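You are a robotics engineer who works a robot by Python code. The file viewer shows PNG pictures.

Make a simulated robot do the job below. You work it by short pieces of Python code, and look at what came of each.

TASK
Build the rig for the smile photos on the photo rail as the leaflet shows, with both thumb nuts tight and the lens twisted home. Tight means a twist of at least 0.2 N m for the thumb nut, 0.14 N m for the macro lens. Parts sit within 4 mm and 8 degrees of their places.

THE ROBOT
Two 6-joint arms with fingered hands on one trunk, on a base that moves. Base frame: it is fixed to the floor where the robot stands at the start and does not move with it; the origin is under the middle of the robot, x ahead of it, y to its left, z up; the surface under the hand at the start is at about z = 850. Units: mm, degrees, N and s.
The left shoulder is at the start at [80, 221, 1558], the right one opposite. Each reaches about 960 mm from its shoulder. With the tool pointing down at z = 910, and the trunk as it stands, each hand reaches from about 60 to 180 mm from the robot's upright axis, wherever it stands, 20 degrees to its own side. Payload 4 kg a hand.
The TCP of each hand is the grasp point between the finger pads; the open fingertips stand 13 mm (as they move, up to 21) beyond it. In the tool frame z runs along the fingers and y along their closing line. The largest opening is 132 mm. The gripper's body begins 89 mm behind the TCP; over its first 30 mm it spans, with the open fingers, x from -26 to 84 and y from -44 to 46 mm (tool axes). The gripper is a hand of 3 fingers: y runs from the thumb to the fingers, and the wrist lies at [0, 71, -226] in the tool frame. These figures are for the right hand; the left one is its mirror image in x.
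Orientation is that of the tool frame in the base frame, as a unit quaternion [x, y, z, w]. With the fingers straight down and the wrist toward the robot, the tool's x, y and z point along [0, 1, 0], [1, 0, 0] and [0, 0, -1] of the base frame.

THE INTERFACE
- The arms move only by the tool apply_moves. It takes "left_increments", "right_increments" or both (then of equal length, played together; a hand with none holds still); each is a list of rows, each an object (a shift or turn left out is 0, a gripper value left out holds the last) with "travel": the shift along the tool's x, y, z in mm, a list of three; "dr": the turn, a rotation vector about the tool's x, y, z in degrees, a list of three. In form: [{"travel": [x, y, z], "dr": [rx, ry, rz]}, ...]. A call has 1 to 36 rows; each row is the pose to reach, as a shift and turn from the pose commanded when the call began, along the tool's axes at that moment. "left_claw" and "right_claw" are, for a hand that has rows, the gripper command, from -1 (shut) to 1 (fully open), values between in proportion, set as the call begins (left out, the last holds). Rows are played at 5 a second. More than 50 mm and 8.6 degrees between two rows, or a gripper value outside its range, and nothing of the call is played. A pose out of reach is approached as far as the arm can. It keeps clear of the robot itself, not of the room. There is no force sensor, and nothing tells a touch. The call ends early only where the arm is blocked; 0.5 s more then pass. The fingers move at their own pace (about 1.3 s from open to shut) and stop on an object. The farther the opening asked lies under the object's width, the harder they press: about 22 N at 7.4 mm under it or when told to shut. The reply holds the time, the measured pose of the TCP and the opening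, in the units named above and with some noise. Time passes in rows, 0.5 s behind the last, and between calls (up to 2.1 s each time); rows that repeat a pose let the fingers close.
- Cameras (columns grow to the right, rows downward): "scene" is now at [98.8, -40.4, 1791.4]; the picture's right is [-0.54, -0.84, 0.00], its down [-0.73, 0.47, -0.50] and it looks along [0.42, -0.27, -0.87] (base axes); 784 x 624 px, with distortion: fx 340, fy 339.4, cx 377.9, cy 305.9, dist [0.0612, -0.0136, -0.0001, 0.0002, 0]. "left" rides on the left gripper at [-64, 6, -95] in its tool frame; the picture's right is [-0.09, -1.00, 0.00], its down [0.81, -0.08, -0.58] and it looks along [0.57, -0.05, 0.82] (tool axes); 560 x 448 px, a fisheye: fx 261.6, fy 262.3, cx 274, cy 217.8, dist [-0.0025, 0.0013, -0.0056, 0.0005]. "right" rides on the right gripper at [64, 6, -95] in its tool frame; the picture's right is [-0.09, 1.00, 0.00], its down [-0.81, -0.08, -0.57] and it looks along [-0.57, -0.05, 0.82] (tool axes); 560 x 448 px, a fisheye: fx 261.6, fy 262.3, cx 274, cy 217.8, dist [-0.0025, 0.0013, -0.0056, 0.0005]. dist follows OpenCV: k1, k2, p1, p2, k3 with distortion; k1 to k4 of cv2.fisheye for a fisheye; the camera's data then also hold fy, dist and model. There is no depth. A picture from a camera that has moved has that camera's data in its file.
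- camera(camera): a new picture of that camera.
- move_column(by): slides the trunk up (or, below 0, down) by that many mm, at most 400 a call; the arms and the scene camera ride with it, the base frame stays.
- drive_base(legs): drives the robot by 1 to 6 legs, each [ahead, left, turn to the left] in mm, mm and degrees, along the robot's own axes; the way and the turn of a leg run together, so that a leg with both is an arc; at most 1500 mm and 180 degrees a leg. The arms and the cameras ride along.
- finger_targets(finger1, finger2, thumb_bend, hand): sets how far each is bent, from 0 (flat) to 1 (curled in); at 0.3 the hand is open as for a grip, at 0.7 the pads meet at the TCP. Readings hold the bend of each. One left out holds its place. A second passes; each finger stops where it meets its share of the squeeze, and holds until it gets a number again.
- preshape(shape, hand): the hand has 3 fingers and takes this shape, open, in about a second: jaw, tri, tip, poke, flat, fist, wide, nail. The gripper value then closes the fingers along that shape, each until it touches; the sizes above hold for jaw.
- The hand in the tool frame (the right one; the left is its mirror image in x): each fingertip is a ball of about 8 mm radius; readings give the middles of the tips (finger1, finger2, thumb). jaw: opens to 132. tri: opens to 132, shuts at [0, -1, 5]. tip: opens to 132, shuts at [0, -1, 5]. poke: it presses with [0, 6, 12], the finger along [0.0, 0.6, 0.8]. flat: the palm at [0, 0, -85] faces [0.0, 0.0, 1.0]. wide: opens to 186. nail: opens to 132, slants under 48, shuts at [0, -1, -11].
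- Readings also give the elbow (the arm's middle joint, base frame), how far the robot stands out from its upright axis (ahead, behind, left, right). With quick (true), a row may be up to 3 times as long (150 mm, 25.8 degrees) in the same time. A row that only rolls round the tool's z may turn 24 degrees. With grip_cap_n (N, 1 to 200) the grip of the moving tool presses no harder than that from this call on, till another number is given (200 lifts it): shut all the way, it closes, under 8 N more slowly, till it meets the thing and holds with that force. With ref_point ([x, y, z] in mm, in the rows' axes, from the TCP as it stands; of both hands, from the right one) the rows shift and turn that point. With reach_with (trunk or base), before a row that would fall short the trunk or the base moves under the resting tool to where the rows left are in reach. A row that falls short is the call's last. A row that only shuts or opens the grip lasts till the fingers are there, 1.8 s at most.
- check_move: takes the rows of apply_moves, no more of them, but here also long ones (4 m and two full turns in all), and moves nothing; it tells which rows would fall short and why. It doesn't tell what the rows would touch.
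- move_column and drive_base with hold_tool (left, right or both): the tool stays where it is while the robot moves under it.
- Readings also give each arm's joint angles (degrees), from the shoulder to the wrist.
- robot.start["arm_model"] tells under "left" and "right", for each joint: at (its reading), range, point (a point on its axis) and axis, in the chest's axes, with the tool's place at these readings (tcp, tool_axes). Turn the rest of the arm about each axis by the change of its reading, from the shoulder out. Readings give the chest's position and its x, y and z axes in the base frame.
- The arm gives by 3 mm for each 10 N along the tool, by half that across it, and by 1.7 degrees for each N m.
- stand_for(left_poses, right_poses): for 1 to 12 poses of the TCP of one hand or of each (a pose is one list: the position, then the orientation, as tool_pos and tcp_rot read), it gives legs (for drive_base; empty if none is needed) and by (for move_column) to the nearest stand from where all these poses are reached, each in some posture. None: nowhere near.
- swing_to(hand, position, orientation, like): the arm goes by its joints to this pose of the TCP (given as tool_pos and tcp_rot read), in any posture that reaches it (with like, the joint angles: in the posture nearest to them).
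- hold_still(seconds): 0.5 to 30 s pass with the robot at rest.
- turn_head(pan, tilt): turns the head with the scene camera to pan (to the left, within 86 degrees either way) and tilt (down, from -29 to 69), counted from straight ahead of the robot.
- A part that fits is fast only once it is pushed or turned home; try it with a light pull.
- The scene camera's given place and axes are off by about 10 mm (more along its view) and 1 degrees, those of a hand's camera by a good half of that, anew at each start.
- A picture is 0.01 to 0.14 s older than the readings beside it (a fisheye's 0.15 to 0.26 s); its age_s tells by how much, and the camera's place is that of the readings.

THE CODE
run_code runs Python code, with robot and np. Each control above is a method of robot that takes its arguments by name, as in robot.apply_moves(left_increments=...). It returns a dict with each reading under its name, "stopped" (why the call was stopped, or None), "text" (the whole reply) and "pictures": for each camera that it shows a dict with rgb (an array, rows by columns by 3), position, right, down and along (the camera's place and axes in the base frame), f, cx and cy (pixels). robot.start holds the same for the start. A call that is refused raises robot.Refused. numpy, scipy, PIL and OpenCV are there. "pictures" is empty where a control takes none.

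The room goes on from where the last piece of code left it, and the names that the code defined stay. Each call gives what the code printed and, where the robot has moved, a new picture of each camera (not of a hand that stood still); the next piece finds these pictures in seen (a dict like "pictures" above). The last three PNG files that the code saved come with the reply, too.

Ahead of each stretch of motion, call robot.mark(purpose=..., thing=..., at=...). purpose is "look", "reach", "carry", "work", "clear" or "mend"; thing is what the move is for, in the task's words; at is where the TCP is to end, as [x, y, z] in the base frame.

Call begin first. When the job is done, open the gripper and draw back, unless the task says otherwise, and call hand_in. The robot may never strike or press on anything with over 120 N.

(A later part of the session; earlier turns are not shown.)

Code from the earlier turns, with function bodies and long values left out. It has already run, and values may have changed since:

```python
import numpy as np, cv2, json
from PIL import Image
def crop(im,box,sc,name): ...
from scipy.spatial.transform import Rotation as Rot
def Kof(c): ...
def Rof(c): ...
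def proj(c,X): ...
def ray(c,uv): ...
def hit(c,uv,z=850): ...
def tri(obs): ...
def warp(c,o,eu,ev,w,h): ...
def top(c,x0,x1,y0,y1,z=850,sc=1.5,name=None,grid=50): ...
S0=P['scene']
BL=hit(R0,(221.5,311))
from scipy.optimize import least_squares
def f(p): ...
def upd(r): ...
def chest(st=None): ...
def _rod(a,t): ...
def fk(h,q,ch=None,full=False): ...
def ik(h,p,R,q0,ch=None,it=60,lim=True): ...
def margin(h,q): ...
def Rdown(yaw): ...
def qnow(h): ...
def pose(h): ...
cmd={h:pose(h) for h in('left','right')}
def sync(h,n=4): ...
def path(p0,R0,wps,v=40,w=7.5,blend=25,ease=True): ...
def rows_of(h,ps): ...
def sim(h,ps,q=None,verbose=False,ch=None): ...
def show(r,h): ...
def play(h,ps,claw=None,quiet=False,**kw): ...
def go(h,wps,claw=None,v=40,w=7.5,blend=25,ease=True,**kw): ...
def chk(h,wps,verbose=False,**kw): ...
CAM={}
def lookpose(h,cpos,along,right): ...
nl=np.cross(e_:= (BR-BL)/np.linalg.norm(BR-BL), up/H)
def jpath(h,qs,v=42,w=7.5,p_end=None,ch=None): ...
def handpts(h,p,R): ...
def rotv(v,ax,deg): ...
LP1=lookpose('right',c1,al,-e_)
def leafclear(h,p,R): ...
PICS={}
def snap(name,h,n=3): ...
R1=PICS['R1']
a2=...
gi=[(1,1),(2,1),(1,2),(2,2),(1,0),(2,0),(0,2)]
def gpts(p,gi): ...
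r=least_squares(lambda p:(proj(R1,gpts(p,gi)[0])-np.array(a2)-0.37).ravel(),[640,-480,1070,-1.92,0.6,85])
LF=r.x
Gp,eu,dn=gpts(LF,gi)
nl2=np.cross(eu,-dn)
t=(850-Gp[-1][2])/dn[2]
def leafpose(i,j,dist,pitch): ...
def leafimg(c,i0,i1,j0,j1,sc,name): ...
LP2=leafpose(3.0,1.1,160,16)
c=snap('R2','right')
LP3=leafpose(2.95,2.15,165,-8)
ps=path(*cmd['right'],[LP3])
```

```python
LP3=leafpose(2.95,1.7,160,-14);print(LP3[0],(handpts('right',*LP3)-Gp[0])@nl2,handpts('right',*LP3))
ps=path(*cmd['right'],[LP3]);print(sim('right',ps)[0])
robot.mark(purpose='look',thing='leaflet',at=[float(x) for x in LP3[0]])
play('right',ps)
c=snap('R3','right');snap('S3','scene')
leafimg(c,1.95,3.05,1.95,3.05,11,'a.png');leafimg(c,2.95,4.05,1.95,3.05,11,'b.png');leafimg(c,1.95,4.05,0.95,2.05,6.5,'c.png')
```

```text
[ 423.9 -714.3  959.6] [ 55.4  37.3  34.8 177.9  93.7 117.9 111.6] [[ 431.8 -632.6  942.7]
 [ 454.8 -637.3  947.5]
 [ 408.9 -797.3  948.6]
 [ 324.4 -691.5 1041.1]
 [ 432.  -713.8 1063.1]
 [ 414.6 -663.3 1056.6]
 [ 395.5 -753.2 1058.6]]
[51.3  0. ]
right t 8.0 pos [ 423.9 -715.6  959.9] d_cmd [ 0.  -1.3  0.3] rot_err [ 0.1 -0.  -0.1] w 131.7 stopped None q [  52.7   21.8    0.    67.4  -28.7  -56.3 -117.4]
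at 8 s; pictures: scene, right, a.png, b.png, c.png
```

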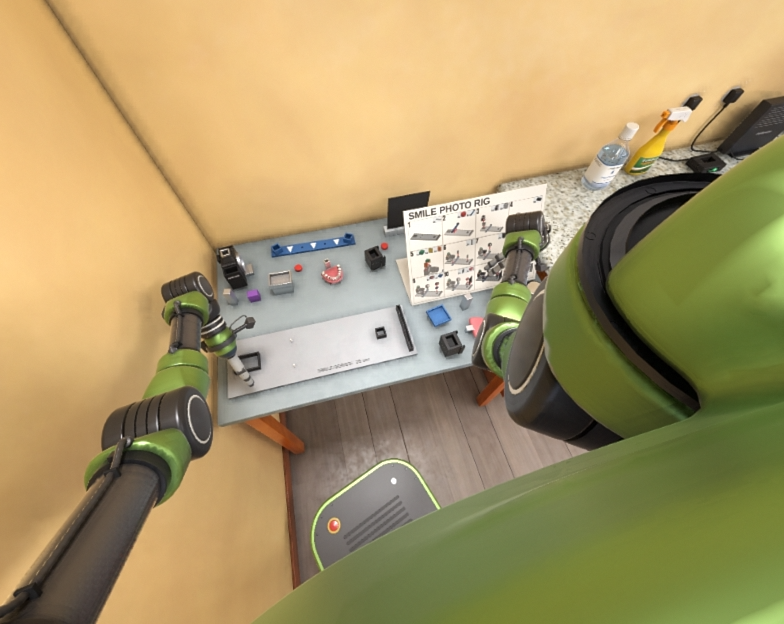

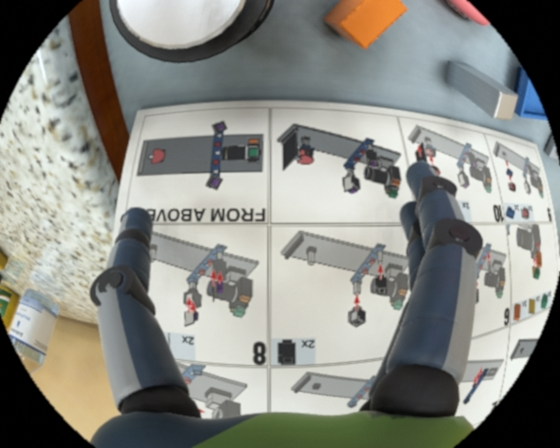

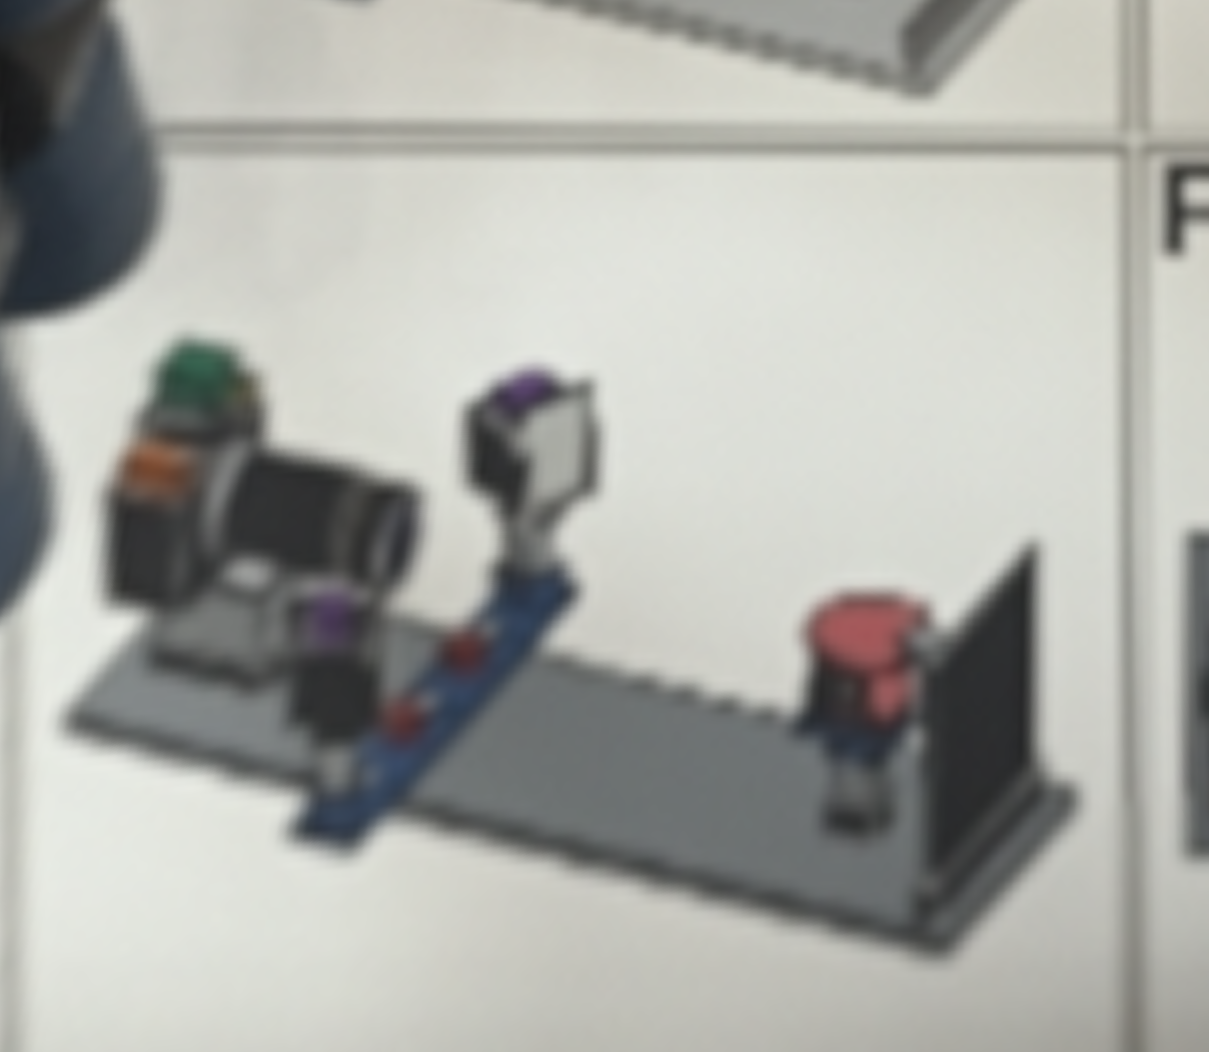

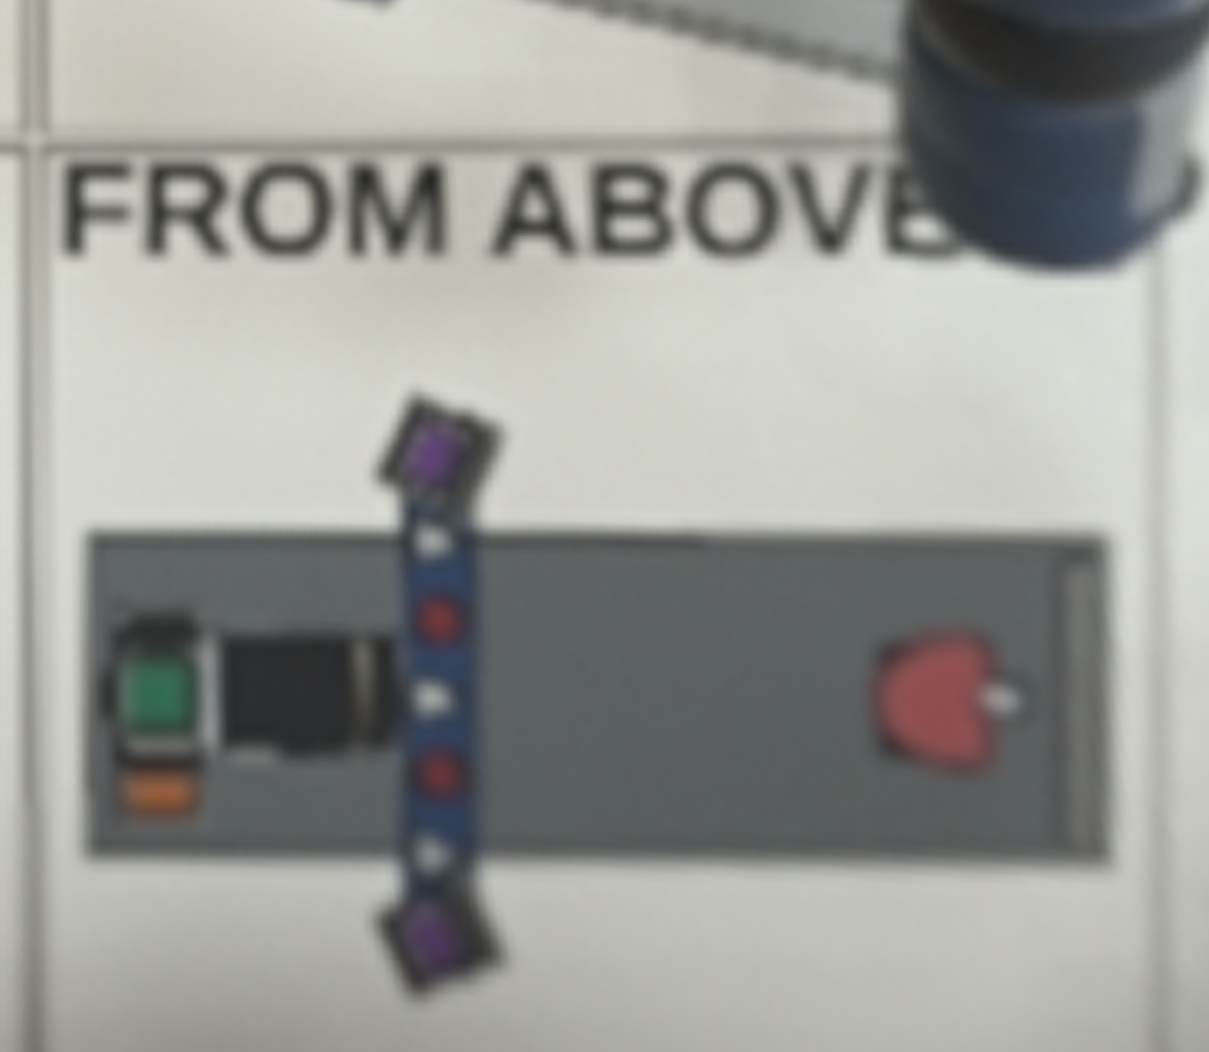

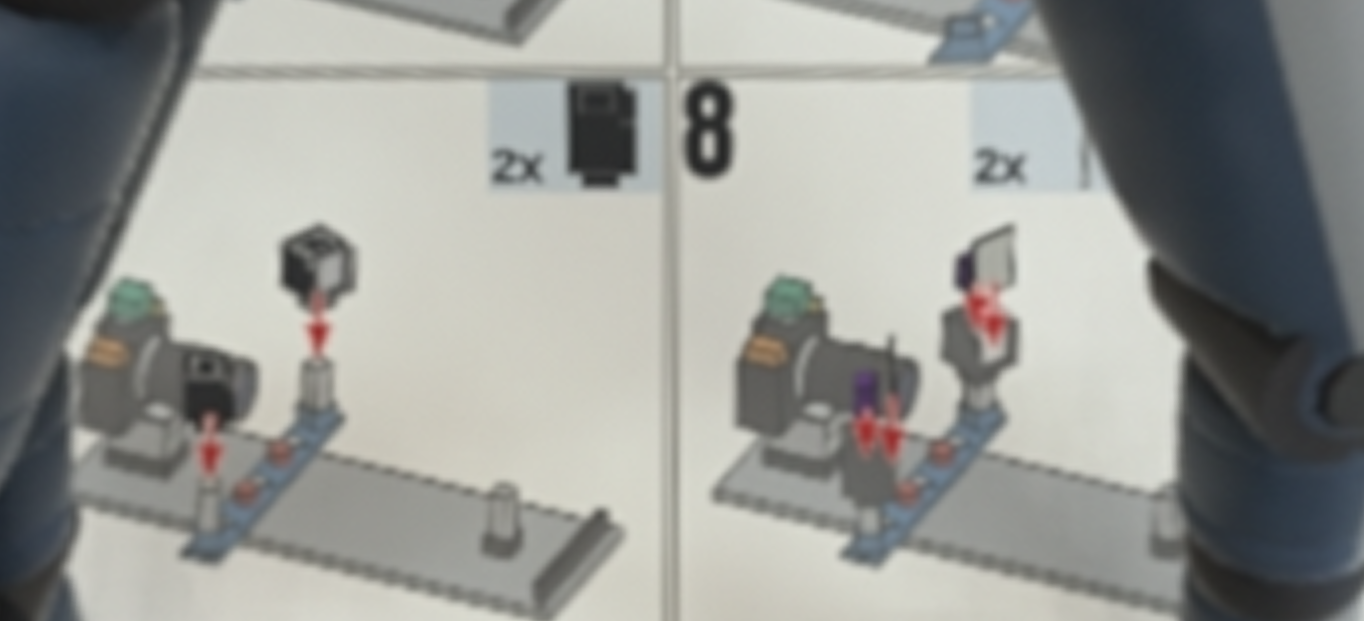

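```python
R3=PICS['R3'];S3=PICS['S3'];S2=PICS['S2']
def cropg(im,box,sc,name=None,step=10,marks=None):
    x0,y0,x1,y1=box
    c=cv2.resize(im[y0:y1,x0:x1],None,fx=sc,fy=sc,interpolation=cv2.INTER_CUBIC).copy()
    for x in range(-(-x0//step)*step,x1,step):
        u=int(round((x-x0+.5)*sc-.5));cv2.line(c,(u,0),(u,8),(255,0,0),1);cv2.putText(c,str(x),(u-12,20),0,0.4,(255,0,0),1)
        for y in range(-(-y0//step)*step,y1,step):
            v=int(round((y-y0+.5)*sc-.5));cv2.circle(c,(u,v),1,(255,0,0),-1)
    for y in range(-(-y0//step)*step,y1,step):
        v=int(round((y-y0+.5)*sc-.5));cv2.putText(c,str(y),(2,v+4),0,0.4,(255,0,0),1)
    if marks is not None:
        for m in marks:
            if np.isfinite(m).all():cv2.drawMarker(c,(int(round((m[0]-x0+.5)*sc-.5)),int(round((m[1]-y0+.5)*sc-.5))),(0,255,0),cv2.MARKER_CROSS,9,1)
    if name:Image.fromarray(c).save(name)
    return c
cropg(R3['rgb'],(300,0,560,150),5,'a.png',20)
cropg(S2['rgb'],(410,280,520,370),10,'b.png')
```

```text
at 8 s; pictures: a.png, b.png
```

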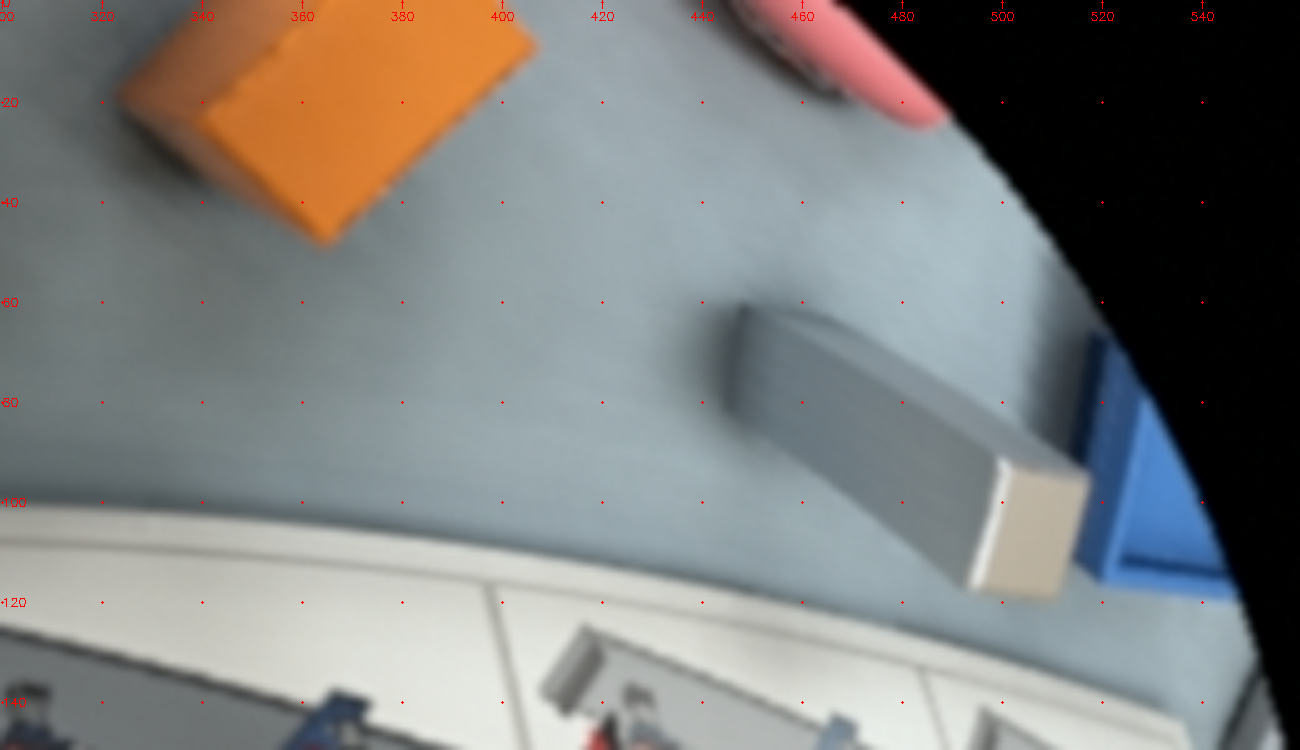

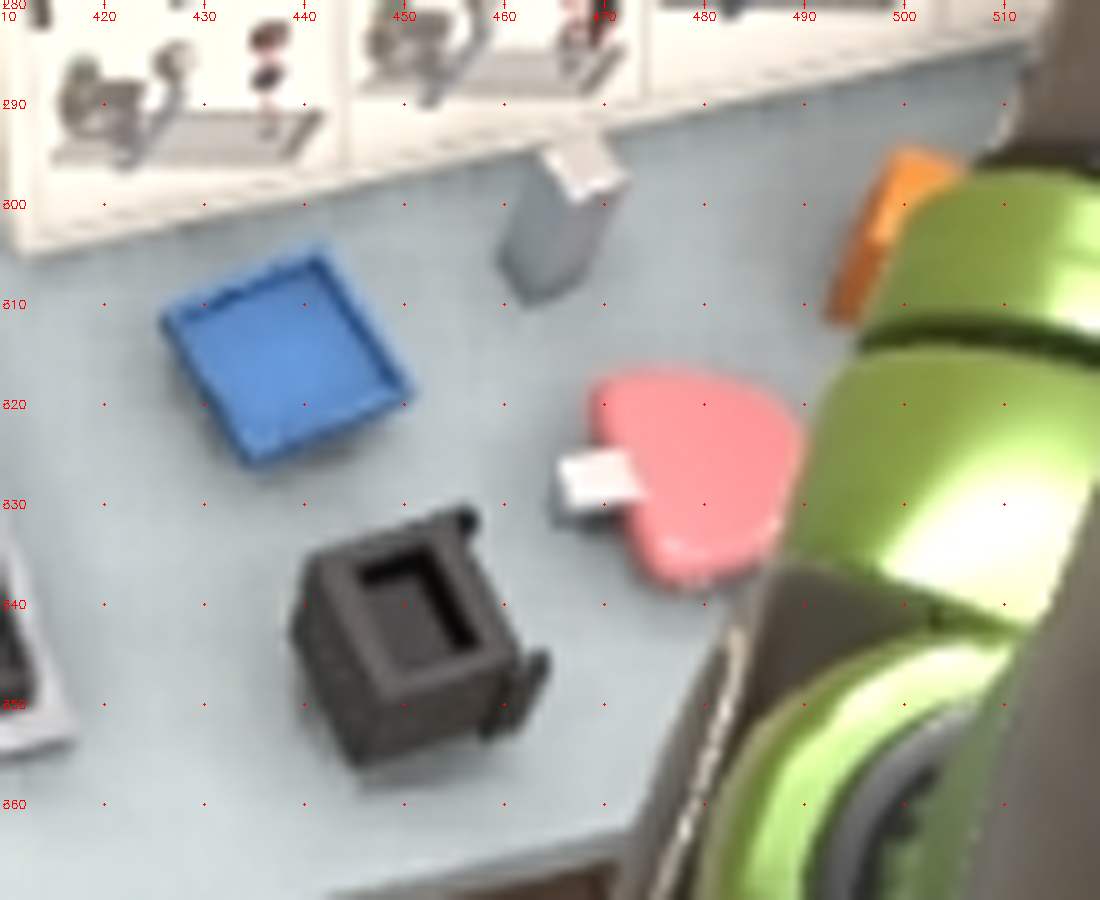

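```python
def height(c,ub,ut,z=850):
    b=hit(c,ub,z);r=least_squares(lambda h:proj(c,b+[0,0,h[0]])[0]-ut,[50]);return b,r.x[0],r.fun
print(height(R3,(448,60.5),(500,92)),height(R3,(446,82),(494,117)))
print(height(R3,(323.5,19),(340,24)))
LP4=leafpose(0.95,1.6,160,-14);print(LP4[0],handpts('right',*LP4)[:,2])
b,hh,_=height(R3,(448,60.5),(500,92))
if 850+hh<930:
    robot.mark(purpose='look',thing='leaflet',at=[float(x) for x in LP4[0]])
    go('right',[LP4])
    c=snap('R4','right');snap('S4','scene')
    leafimg(c,-0.05,1.05,1.95,3.05,11,'a.png');leafimg(c,0.95,2.05,1.95,3.05,11,'b.png');leafimg(c,-0.05,2.05,0.95,2.05,6.5,'c.png')
```

```text
(array([ 408.3, -565.8,  850. ]), np.float64(65.19661039244961), array([ 0.2, -0.3])) (array([ 427.3, -568.3,  850. ]), np.float64(64.2089501919603), array([-0.6,  0.7]))
(array([ 365., -661.,  850.]), np.float64(48.99848425159022), array([-0.2,  0.5]))
[ 487.3 -524.6  967.1] [ 950.3  955.   956.2 1048.7 1070.7 1064.2 1066.1]
right t 9.7 pos [ 488.  -525.3  969.4] d_cmd [ 0.7 -0.7  2.3] rot_err [-0.   0.  -0.1] w 131.7 stopped None q [  30.3    8.6    0.    87.4  -36.9  -74.2 -100.8]
at 10 s; pictures: scene, right, a.png, b.png, c.png
```

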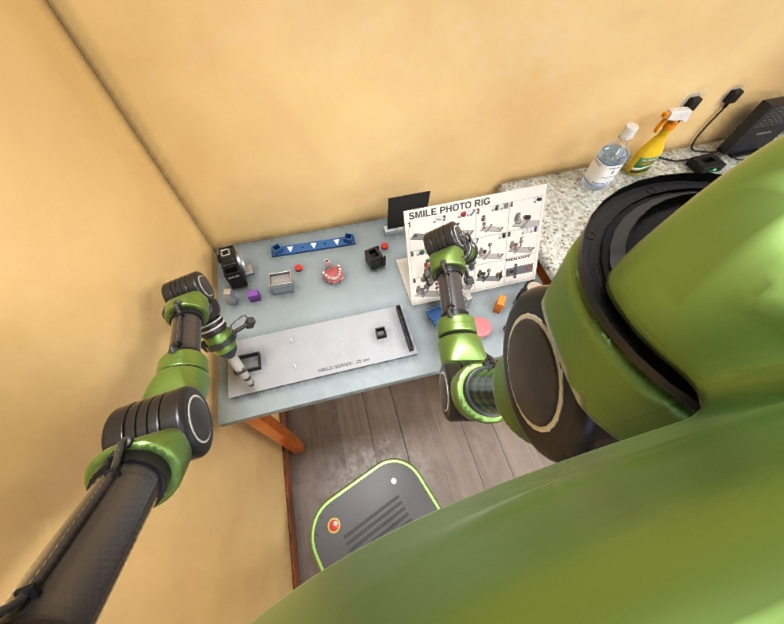

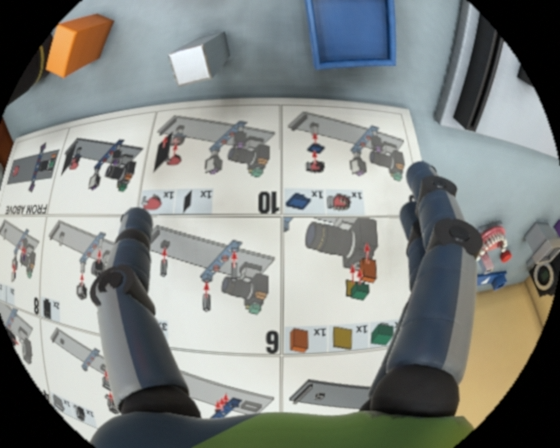

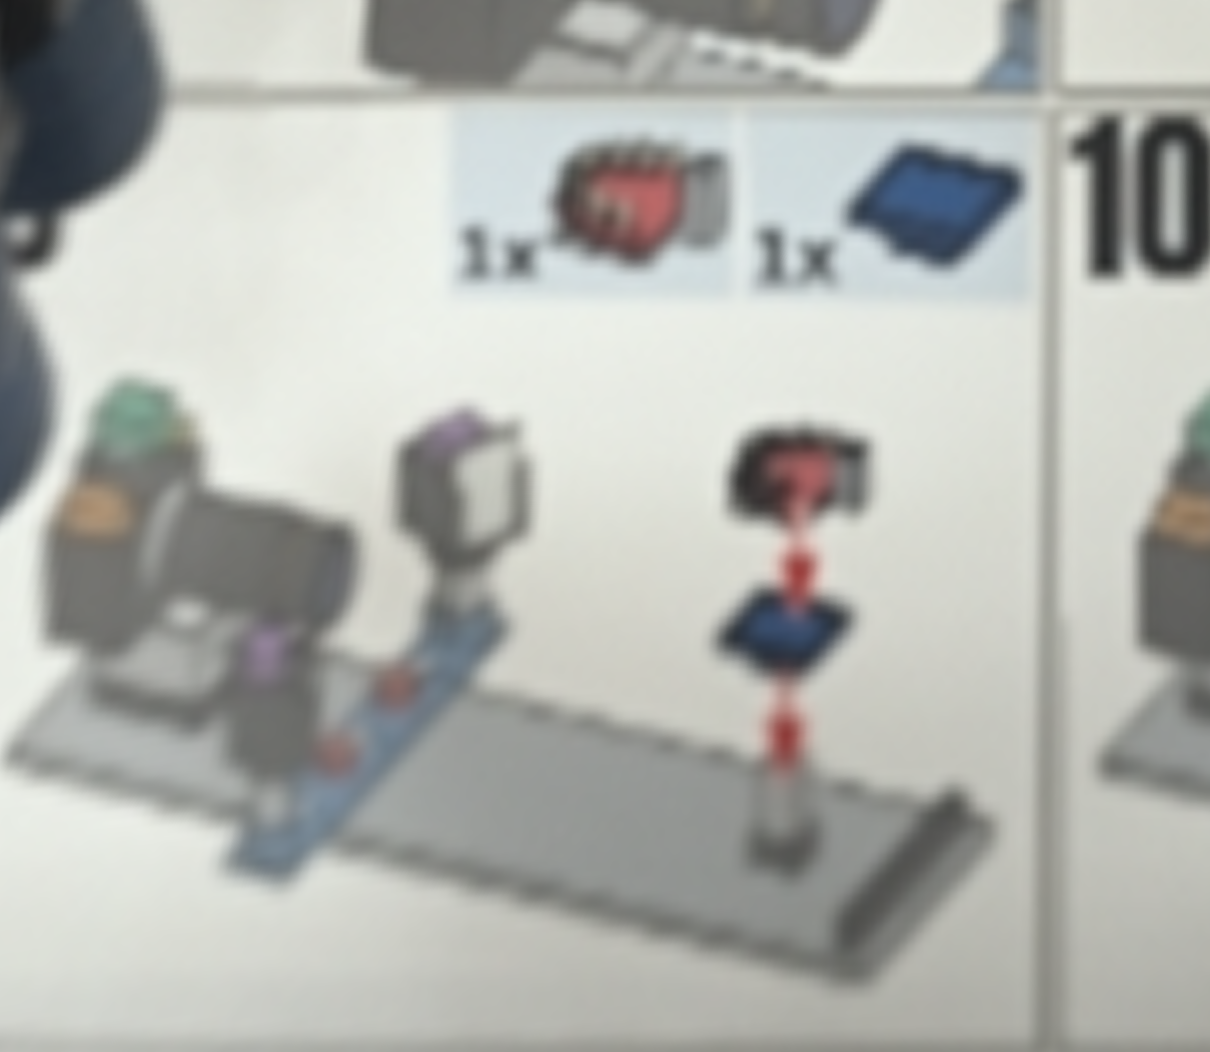

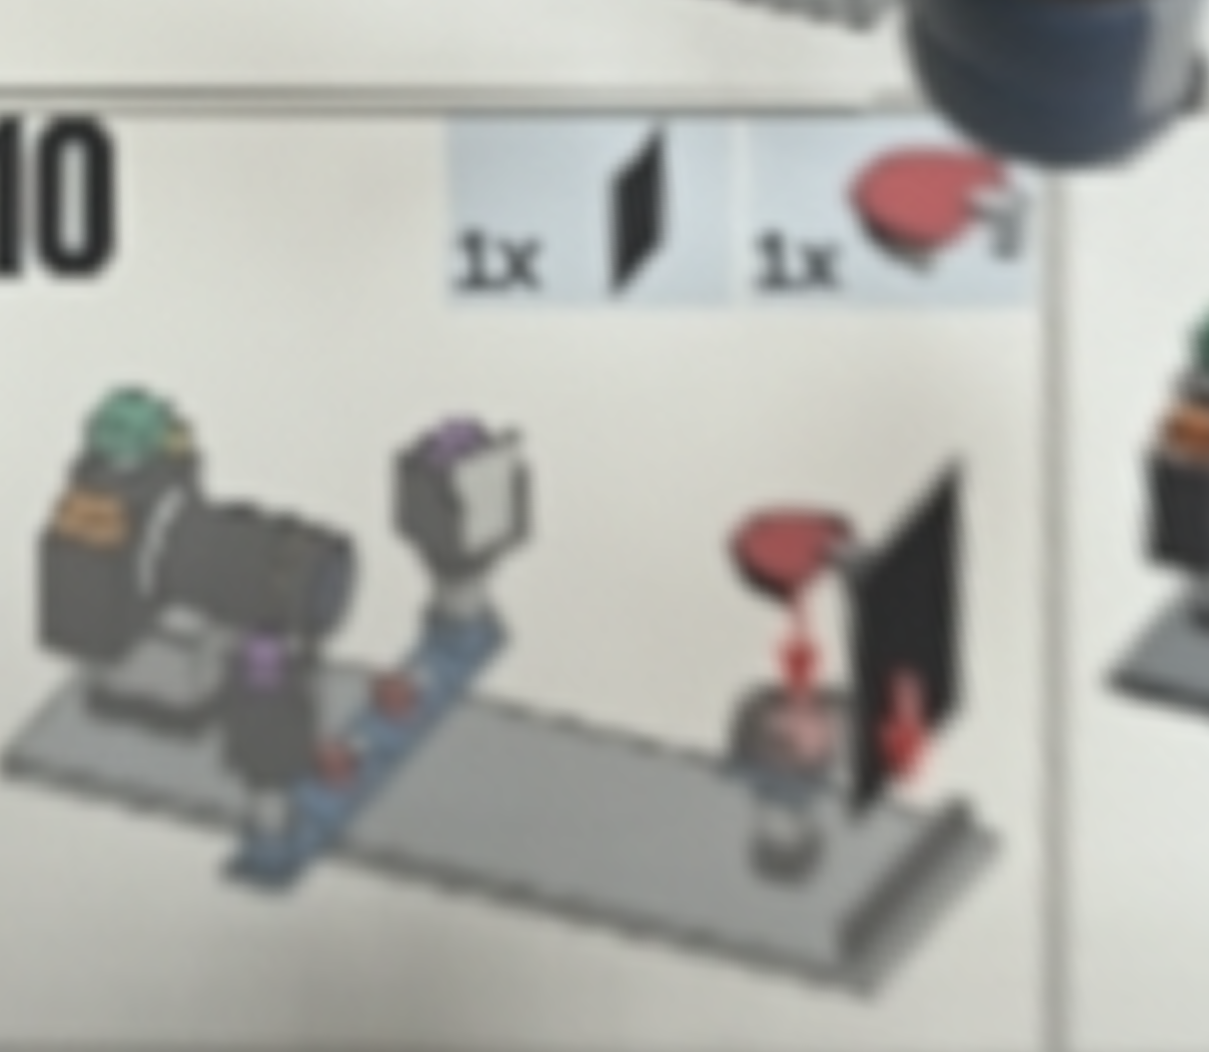

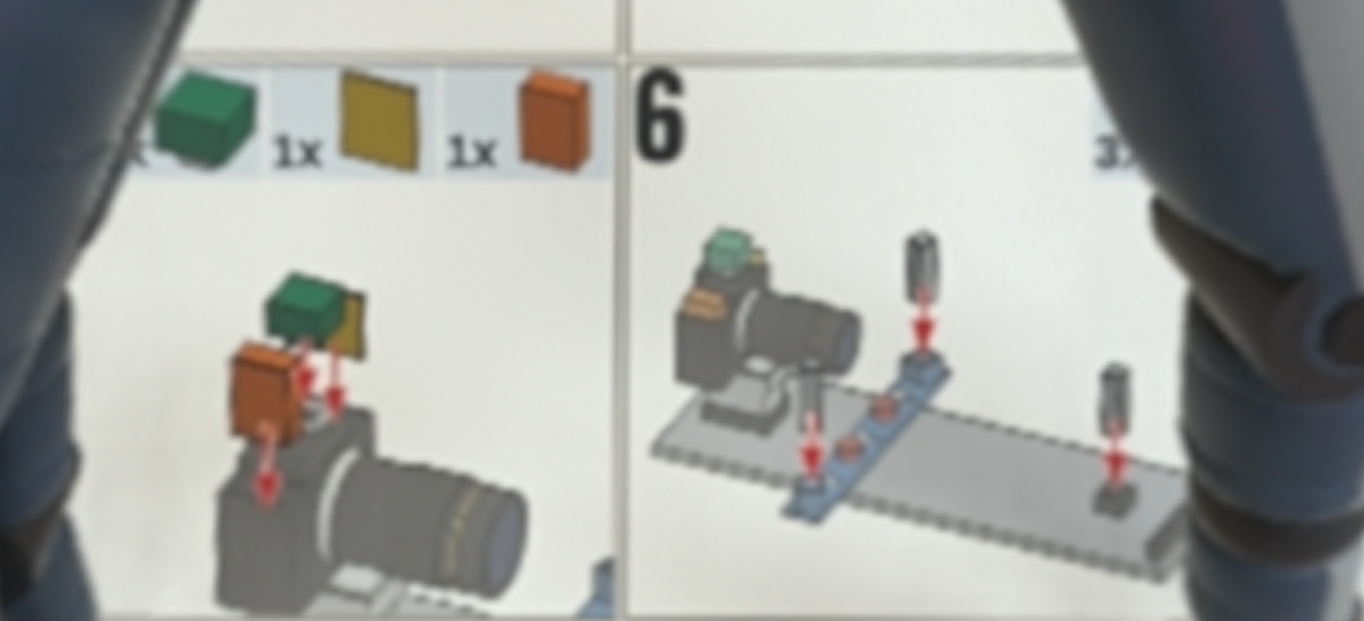

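```python
NOM={'right':np.array([[-0.094,0.9956,-0.0014],[-0.8142,-0.0777,-0.5752],[-0.5729,-0.0529,0.818]])}
def nomR(h):
    # mean of the given camera axes in the tool frame
    Ms=[Rot.from_quat(c['state'][h+'_tcp_rot']).as_matrix().T@Rof(c).T for c in PICS.values() if c.get('h')==h]
    return Rot.from_matrix(np.array(Ms)).mean().as_matrix()
for k,c in PICS.items():
    if c.get('h') in('right','left'):
        h=c['h'];p,R=c['cmd'];print(k,R.T@(c['position']-p),np.round(R.T@Rof(c).T,4).T.tolist(), np.array(c['state'][h+'_tool_pos'])-p, c['state'][h+'_fingertips'])
def toolcam(h,rgb=None,mount=None):
    t,Rc=mount or CAM[h];c=dict(PICS['R0' if h=='right' else 'L0']);c['position']=t;c['right'],c['down'],c['along']=Rc.T
    if rgb is not None:c['rgb']=rgb
    return c
def ballrim(c,X,r,n=24):
    d=np.array(X)-c['position'];D=np.linalg.norm(d);d/=D;a=np.cross(d,[0.3,0.5,0.1]);a/=np.linalg.norm(a);b=np.cross(d,a)
    t=np.linspace(0,2*np.pi,n,endpoint=False);rr=r*np.sqrt(1-(r/D)**2)
    return proj(c,np.array(X)-d*r*r/D+rr*(np.cos(t)[:,None]*a+np.sin(t)[:,None]*b))
tips={'right':np.array([[12,74,5.],[-12,74,5],[0,-75.3,4.2]]),'left':np.array([[-12,74,5.],[12,74,5],[0,-75.3,4.2]])}
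ims=[]
for h,k in(('right','R2'),('left','L0')):
    tc=toolcam(h);mk=np.vstack([ballrim(tc,t,8) for t in tips[h]])
    bx=[(390,150,450,240),(105,190,165,280)] if h=='right' else [(85,145,145,235),(395,190,455,280)]
    ims+= [cropg(PICS[k]['rgb'],b,6,None,10,mk) for b in bx]
Image.fromarray(np.hstack(ims)).save('a.png')
```

```text
R0 [ 62.8   6.8 -95.9] [[-0.094, 0.9956, -0.0027], [-0.8151, -0.0785, -0.574], [-0.5717, -0.0518, 0.8188]] [0. 0. 0.] [[11.6, 73.7, 5.1], [-11.2, 73.5, 5.1], [-0.4, -75.1, 4.1]]
L0 [-61.4   6.5 -94. ] [[-0.0915, -0.9958, -0.0005], [0.8153, -0.0746, -0.5742], [0.5717, -0.0529, 0.8187]] [0. 0. 0.] [[-11.5, 74.0, 4.9], [12.2, 74.1, 5.6], [-0.2, -75.5, 4.3]]
R1 [ 61.9   4.6 -94.7] [[-0.0945, 0.9955, -0.0017], [-0.8139, -0.0782, -0.5757], [-0.5733, -0.053, 0.8176]] [-1.  -1.6  0.8] [[11.6, 73.7, 5.1], [-11.2, 73.5, 5.1], [-0.4, -75.1, 4.1]]
R2 [ 62.2   7.7 -94.6] [[-0.0952, 0.9955, -0.0026], [-0.8159, -0.0796, -0.5727], [-0.5703, -0.0524, 0.8197]] [ 0.8 -0.1  1.3] [[11.6, 73.7, 5.1], [-11.2, 73.5, 5.1], [-0.4, -75.1, 4.1]]
R3 [ 62.5   6.1 -94.9] [[-0.095, 0.9955, -0.0026], [-0.8144, -0.0792, -0.5749], [-0.5725, -0.0525, 0.8182]] [ 0.  -1.3  0.3] [[11.6, 73.7, 5.1], [-11.2, 73.5, 5.1], [-0.4, -75.1, 4.1]]
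R4 [ 62.1   6.1 -95.9] [[-0.0959, 0.9954, -0.0009], [-0.8155, -0.079, -0.5734], [-0.5708, -0.0543, 0.8193]] [ 0.7 -0.7  2.3] [[11.6, 73.7, 5.1], [-11.2, 73.5, 5.1], [-0.4, -75.1, 4.1]]
at 10 s; pictures: a.png
```

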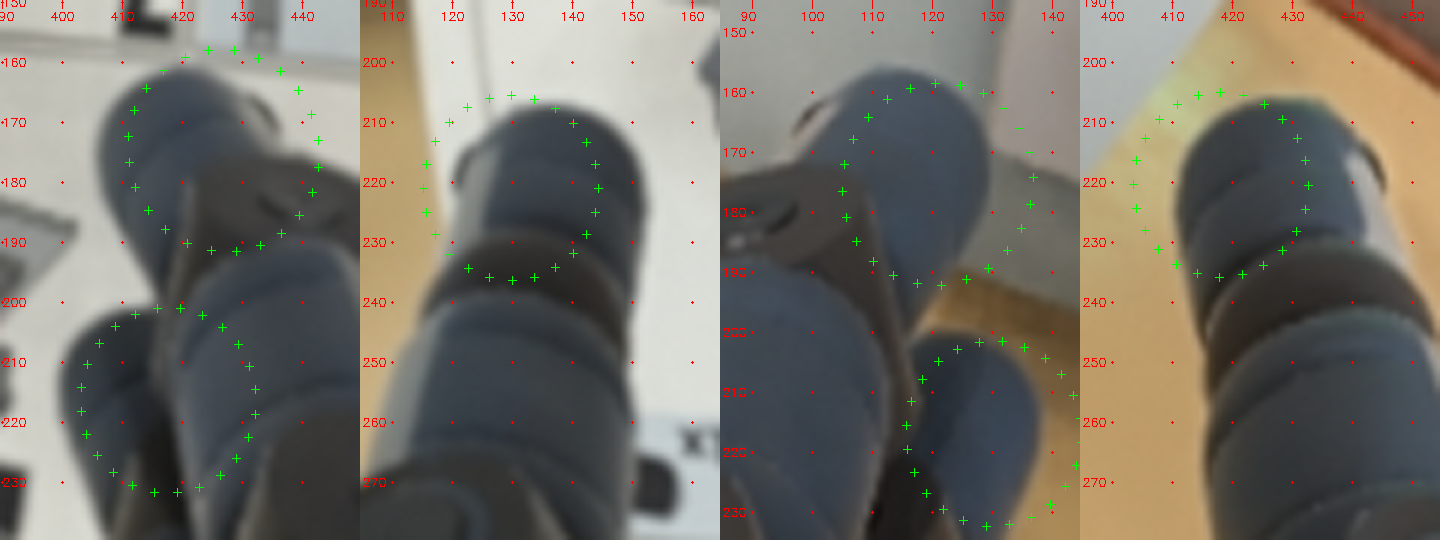

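```python
FM={}
def fingermask(h):
    m=np.ones((448,560),np.uint8)
    poly=[np.array([(112,200),(158,200),(160,310),(205,400),(350,400),(392,290),(394,195),(402,152),(445,152),(490,225),(480,400),(480,448),(80,448),(84,270)])]
    cv2.fillPoly(m,poly,0)
    U,V=np.meshgrid(np.arange(560),np.arange(448));m[np.hypot(U-280,V-224)>285]=0
    return m if h=='right' else m[:,::-1].copy()
sc=2.0;o=gpts(LF,[(-0.1,-0.4)])[0][0];Wd,Hd=int(420*sc),int(300*sc)
rect={}
for k in('R1','R2','R3','R4'):
    c=dict(PICS[k]);g=cv2.cvtColor(warp(c,o,eu/sc,dn/sc,Wd,Hd),cv2.COLOR_RGB2GRAY).astype(np.float32)
    c['rgb']=fingermask('right')*255;m=warp(c,o,eu/sc,dn/sc,Wd,Hd)>250
    rect[k]=(g,cv2.erode(m.astype(np.uint8),np.ones((35,35)))>0)
tracks=[];used=[]
for k in rect:
    g,m=rect[k];pts=cv2.goodFeaturesToTrack(cv2.GaussianBlur(g,(0,0),1.5),150,0.03,22,mask=m.astype(np.uint8),blockSize=9)
    for x,y in pts[:,0].astype(int):
        if min(x,y)<36 or x>Wd-37 or y>Hd-37:continue
        if any(np.hypot(x-a,y-b)<18 for a,b in used):continue
        T=g[y-14:y+15,x-14:x+15];ob={k:(x,y)}
        for k2 in rect:
            if k2==k:continue
            g2,m2=rect[k2]
            if not m2[y,x]:continue
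            r=cv2.matchTemplate(g2[y-34:y+35,x-34:x+35],T,cv2.TM_CCOEFF_NORMED);j,i=np.unravel_index(r.argmax(),r.shape)
            if r.max()<0.9 or min(i,j)<1 or max(i,j)>39:continue
            dx=(r[j,i-1]-r[j,i+1])/(2*(r[j,i-1]-2*r[j,i]+r[j,i+1]));dy=(r[j-1,i]-r[j+1,i])/(2*(r[j-1,i]-2*r[j,i]+r[j+1,i]))
            ob[k2]=(x-20+i+dx,y-20+j+dy)
        if len(ob)>1:
            used.append((x,y));tracks.append({kk:proj(PICS[kk],o+eu*v[0]/sc+dn*v[1]/sc)[0] for kk,v in ob.items()})
print(len(tracks),{k:sum(k in t for t in tracks) for k in rect})
def rays(c,UV):
    UV=np.atleast_2d(UV);x=(UV[:,0]-c['cx'])/c['f'];y=(UV[:,1]-c['cy'])/c['fy'];d=c['dist'];td=np.hypot(x,y)+1e-12;th=td.copy()
    for _ in range(12):th=td/(1+d[0]*th**2+d[1]*th**4+d[2]*th**6+d[3]*th**8)
    return np.stack([np.sin(th)*x/td,np.sin(th)*y/td,np.cos(th)],1)@Rof(c).T
CAM0={h:(np.array([64.*sx,6,-95]),nomR(h)) for h,sx in(('right',1),('left',-1))}
def mk(c,mount,d=None,base=None):
    p,R=base or c['cmd']
    if d is not None:p=p+d[:3];R=Rot.from_rotvec(np.radians(d[3:6])).as_matrix()@R
    c=dict(c);c['position']=p+R@mount[0];c['right'],c['down'],c['along']=(R@mount[1]).T;return c
def mountp(h,x):return (CAM0[h][0]+x[:3],CAM0[h][1]@Rot.from_rotvec(np.radians(x[3:6])).as_matrix())
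ks=list(rect);idx={k:[i for i,t in enumerate(tracks) if k in t] for k in ks};UV={k:np.array([tracks[i][k] for i in idx[k]]) for k in ks}
def leafres(cams,pl):
    n=nl2+pl[0]*eu+pl[1]*dn;n/=np.linalg.norm(n);p0=Gp[0]+nl2*pl[2];S=np.zeros((len(tracks),3));N=np.zeros(len(tracks));X={}
    for k in ks:
        r=rays(cams[k],UV[k]);t=((p0-cams[k]['position'])@n)/(r@n);X[k]=cams[k]['position']+r*t[:,None];S[idx[k]]+=X[k];N[idx[k]]+=1
    M=S/N[:,None]
    return np.concatenate([(proj(cams[k],M[idx[k]])-UV[k]).ravel() for k in ks])
def F(x):
    m=mountp('right',x[:6]);cams={k:mk(PICS[k],m,x[9+6*i:15+6*i]) for i,k in enumerate(ks)}
    return np.r_[leafres(cams,x[6:9])/0.4,x[:3]/5,x[3:6]/0.7,(x[9:].reshape(-1,6)/[.4,.4,.4,.1,.1,.1]).ravel()]
r=least_squares(F,np.zeros(9+24),loss='soft_l1');np.set_printoptions(precision=2)
print(r.x[:9]);print(r.x[9:].reshape(-1,6));print('rms',np.sqrt(np.mean(r.fun[:-30]**2))*0.4,'sd',np.sqrt(np.diag(np.linalg.inv(r.jac.T@r.jac)))[:9])
tc=toolcam('right',mount=mountp('right',r.x));print(proj(tc,tips['right']))
```

```text
193 {'R1': 153, 'R2': 120, 'R3': 136, 'R4': 111}
[-0.  0.  0. -0. -0. -0. -0.  0.  0.]
[[ 0.  0. -0. -0. -0. -0.]
 [-0. -0.  0.  0. -0.  0.]
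 [ 0. -0. -0. -0.  0.  0.]
 [-0.  0. -0.  0.  0.  0.]]
rms 233.57136513447665 sd [3.04 4.89 3.45 0.2  0.42 0.32 0.   0.01 5.62]
[[427.17 174.74]
 [417.91 216.32]
 [129.96 220.51]]
at 10 s; pictures: none, as the robot has not moved
```

```python
def rays(c,UV):
    UV=np.atleast_2d(UV);x=(UV[:,0]-c['cx'])/c['f'];y=(UV[:,1]-c['cy'])/c['fy'];d=c['dist'];td=np.hypot(x,y)+1e-12;th=td.copy()
    for _ in range(12):th=td/(1+d[0]*th**2+d[1]*th**4+d[2]*th**6+d[3]*th**8)
    return np.stack([np.sin(th)*x/td,np.sin(th)*y/td,np.cos(th)],1)@Rof(c)
r=least_squares(F,np.zeros(9+24),loss='soft_l1')
print(r.x[:9]);print(r.x[9:].reshape(-1,6));print('rms',np.sqrt(np.mean(r.fun[:-30]**2))*0.4,'sd',np.sqrt(np.diag(np.linalg.inv(r.jac.T@r.jac)))[:9])
tc=toolcam('right',mount=mountp('right',r.x));print(proj(tc,tips['right']));XL=r.x.copy()
```

```text
[ 5.21  4.16 -4.98  0.42 -0.64  1.08 -0.02 -0.01  3.11]
[[ 0.63  0.68 -0.09 -0.04  0.   -0.02]
 [-0.12  1.    0.11  0.15  0.06 -0.01]
 [-0.03 -0.53 -0.55 -0.   -0.27  0.04]
 [-0.22 -4.17  0.47 -0.03  0.05 -0.01]]
rms 0.39081523838317367 sd [1.68 6.6  1.39 0.72 0.15 0.15 0.   0.01 1.72]
[[415.86 178.88]
 [408.55 218.78]
 [134.2  227.84]]
at 10 s; pictures: none, as the robot has not moved
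```

```python
def shift(a,b,box):
    x0,y0,x1,y1=box;f=lambda c:cv2.cvtColor(c['rgb'],cv2.COLOR_RGB2GRAY)[y0:y1,x0:x1].astype(np.float32)
    return np.round(cv2.phaseCorrelate(f(a),f(b),cv2.createHanningWindow((x1-x0,y1-y0),cv2.CV_32F))[0],2)
rr=[robot.camera(camera='right') for i in range(3)]
for r_ in rr:
    c=r_['pictures']['right'];print(r_['text'],r_['taken'],c['position'],c['age_s'],shift(PICS['R4'],c,(180,110,380,340)))
print(shift(PICS['R4'],seen['right'],(180,110,380,340)) if 'right' in seen else seen.keys())
print(PICS['R4']['position'],PICS['R4']['age_s'])
print(np.std(rr[0]['pictures']['right']['rgb'].astype(float)-rr[1]['pictures']['right']['rgb']))
```

```text
taken  [ 410.9 -500.4 1048.8] 0.239 [-0.01  0.01]
taken  [ 410.9 -500.4 1048.8] 0.239 [0.01 0.01]
taken  [ 410.9 -500.4 1048.8] 0.239 [ 0.01 -0.03]
[ 0.04 -0.  ]
[ 410.9 -500.4 1048.8] 0.239
1.0553149452844162
at 10 s; pictures: none, as the robot has not moved
```

```python
upd(robot.hold_still(seconds=0.5));old=PICS['R4'];R4=snap('R4','right');print('settle shift px',shift(old,R4,(180,110,380,340)));PICS['R4old']=old
# last steps of the earlier moves
def laststep(ps):return np.r_[ps[-1][0]-ps[-2][0],Rot.from_matrix(ps[-1][1]@ps[-2][1].T).as_rotvec(degrees=True)]
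LS={'R1':np.array([-5.2,-11.2,0.1,0,0,0]),'R2':laststep(path(*LP1,[LP2])),'R3':laststep(path(*LP2,[LP3])),'R4':laststep(path(*LP3,[LP4]))}
print(LS)
PICS['R4']=old
def F(x):
    m=mountp('right',x[:6]);cams={k:mk(PICS[k],m,x[10+6*i:16+6*i]-x[9]*LS[k]) for i,k in enumerate(ks)}
    return np.r_[leafres(cams,x[6:9])/0.4,x[:3]/5,x[3:6]/0.7,(x[10:].reshape(-1,6)/[.6,.6,.6,.15,.15,.15]).ravel()]
r=least_squares(F,np.zeros(10+24),loss='soft_l1');PICS['R4']=R4
print(r.x[:10]);print(r.x[10:].reshape(-1,6));print('sd',np.sqrt(np.diag(np.linalg.inv(r.jac.T@r.jac)))[:10])
tc=toolcam('right',mount=mountp('right',r.x));print(proj(tc,tips['right']))
# table frame
TA=np.radians(-18.7);EV=np.array([np.cos(TA),np.sin(TA),0]);EU=np.array([np.sin(TA),-np.cos(TA),0]);EZ=np.array([0,0,1.])
def W(u,v,z):return u*EU+v*EV+z*EZ
def T(p):p=np.array(p,float);return np.stack([p@EU,p@EV,p@EZ],-1)
def RT(psi):return Rdown(psi+np.degrees(TA))
def chestat(u,v,z,hd=0):
    R=Rot.from_euler('z',hd+np.degrees(TA),degrees=True).as_matrix();return (W(u,v,z)+R@np.array([6,-1.5,0]),R)
def solve(h,p,R,ch=None,q0=None):
    best=None
    seeds=[q0] if q0 is not None else [np.array([a,20,0,60,b,-70,c],float) for a in(0,) for b,c in((40,90),(-40,-90),(10,160),(-10,-160),(0,0))]
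    for s in seeds:
        q,e=ik(h,p,R,s,ch,it=100);sc_=(e>0.5)*1000+e-margin(h,q)
        if best is None or sc_<best[0]:best=(sc_,q,e)
    return best[1],best[2]
for st in[(40,190,1400),(40,190,1330),(40,220,1400)]:
    ch=chestat(*st);print(st)
    for nm,h,p,psi in[('bar','left',(-33,939,865),180),('barP','left',(-148,548,870),-90),('nut1','left',(-98,849,865),-120),('nut2','right',(211,874,865),110),('nut2L','left',(211,874,865),-170),('cam','left',(-295,871,930),-75),('camP','left',(-276,548,980),-90),('post1','left',(-305,762,900),-100),('postP','left',(-148,418,910),-70),('nutP','left',(-148,508,880),-10),('nutP','right',(-148,588,880),100),('nutP','right',(-148,588,880),40)]:
        q,e=solve(h,W(*p),RT(psi),ch);print('  ',nm,h,q.round(0),round(e,1),round(margin(h,q)))
for z in(250,350):print(T(hit(S0,(400,460),z)),T(hit(S0,(314,520),z)))
print('leg',T(hit(S0,(298,450),0)),T(hit(S0,(482,403),0)))
```

```text
settle shift px [-9.74 -0.56]
{'R1': array([ -5.2, -11.2,   0.1,   0. ,   0. ,   0. ]), 'R2': array([ -2.42, -10.39,   1.08,  -0.  ,  -0.  ,   0.3 ]), 'R3': array([-3.58,  1.48, -6.79,  0.62,  2.01, -0.  ]), 'R4': array([ 3.65, 10.91,  0.43,  0.  ,  0.  ,  0.  ])}
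[ 3.2  -0.3  -4.17  0.17 -0.43  0.84 -0.02 -0.01  1.4   0.2 ]
[[ 0.02  0.34 -0.59 -0.   -0.08  0.  ]
 [ 0.02 -0.06  0.47  0.16  0.    0.06]
 [-0.25  0.2  -0.84 -0.01  0.06  0.02]
 [ 0.2  -0.61  1.22 -0.15  0.03 -0.03]]
sd [2.4  4.68 1.68 0.66 0.19 0.22 0.   0.01 2.11 0.04]
[[423.95 175.22]
 [415.91 215.39]
 [137.72 223.51]]
(40, 190, 1400)
   bar left [ -14.   41.    0.   46.  -12.  -49. -162.] 0.0 10
   barP left [ -20.  -12.    0.  120.  -42. -115.  -87.] 9.2 0
   nut1 left [ -15.   29.    0.   67.  -38.  -85. -106.] 0.0 30
   nut2 right [-11.  35.   0.  57. -40. -86. -98.] 0.0 29
   nut2L left [ -37.   53.    0.   26.  -33.  -54. -120.] 17.9 24
   cam left [   4.   41.    0.   57.  -40. -103.  -87.] 0.0 12
   camP left [   5.   -8.    0.  136.  -45. -115. -120.] 1.8 0
   post1 left [   7.   17.    0.   91.  -38.  -94. -114.] 0.0 21
   postP left [ -34.  -26.    0.  141.  -38. -115.  -61.] 146.8 0
   nutP left [  -9.   -8.    0.  134.   -3. -115.   -3.] 273.0 0
   nutP right [ -58.   31.    0.   67.  -32. -115.  -55.] 54.9 0
   nutP right [ -51.   35.    0.   63.   10. -115.   15.] 117.9 0
(40, 190, 1330)
   bar left [ -14.   40.    0.   59.  -10.  -61. -164.] 0.0 8
   barP left [ -21.   -8.    0.  129.  -48. -115.  -97.] 59.1 0
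   nut1 left [ -15.   30.    0.   76.  -38.  -94. -112.] 0.0 21
   nut2 right [ -11.   35.    0.   68.  -40.  -95. -105.] 0.0 20
   nut2L left [ -37.   55.    0.   32.  -32.  -61. -124.] 0.0 30
   cam left [   4.   43.    0.   65.  -43. -111.  -94.] 0.0 4
   camP left [   5.    1.    0.  142.  -52. -115. -133.] 56.9 0
   post1 left [   7.   20.    0.   99.  -39. -102. -121.] 0.0 13
   postP left [ -45.  -14.    0.  147.  -66. -115.  -87.] 239.2 0
   nutP left [ -14.    1.    0.  147.  -10. -115.   -8.] 398.5 0
   nutP right [ -58.   33.    0.   77.  -37. -115.  -63.] 107.5 0
   nutP right [ -50.   36.    0.   77.   14. -115.   20.] 202.2 0
(40, 220, 1400)
   bar left [ -15.   34.    0.   58.  -11.  -54. -162.] 0.0 10
   barP left [ -23.  -17.    0.  124.  -42. -115.  -84.] 14.0 0
   nut1 left [ -16.   24.    0.   75.  -39.  -88. -107.] 0.0 27
   nut2 right [ -12.   29.    0.   67.  -39.  -90. -100.] 0.0 25
   nut2L left [ -39.   52.    0.   26.  -36.  -55. -116.] 0.0 24
   cam left [   5.   35.    0.   67.  -41. -106.  -90.] 0.0 9
   camP left [   6.  -13.    0.  140.  -45. -115. -120.] 0.0 0
   post1 left [   7.   12.    0.   98.  -38.  -95. -116.] 0.0 20
   postP left [ -40.  -30.    0.  144.  -34. -115.  -53.] 160.0 0
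   nutP left [  -9.  -13.    0.  137.   -1. -115.   -2.] 267.3 0
   nutP right [ -61.   28.    0.   72.  -31. -115.  -53.] 72.0 0
   nutP right [ -53.   31.    0.   70.   13. -115.   20.] 131.6 0
[132.77 229.91 250.  ] [-237.82  112.55  250.  ]
[124.58 221.91 350.  ] [-221.96  112.16  350.  ]
leg [-313.33  410.78    0.  ] [637.92 408.58   0.  ]
at 10 s; pictures: scene
```

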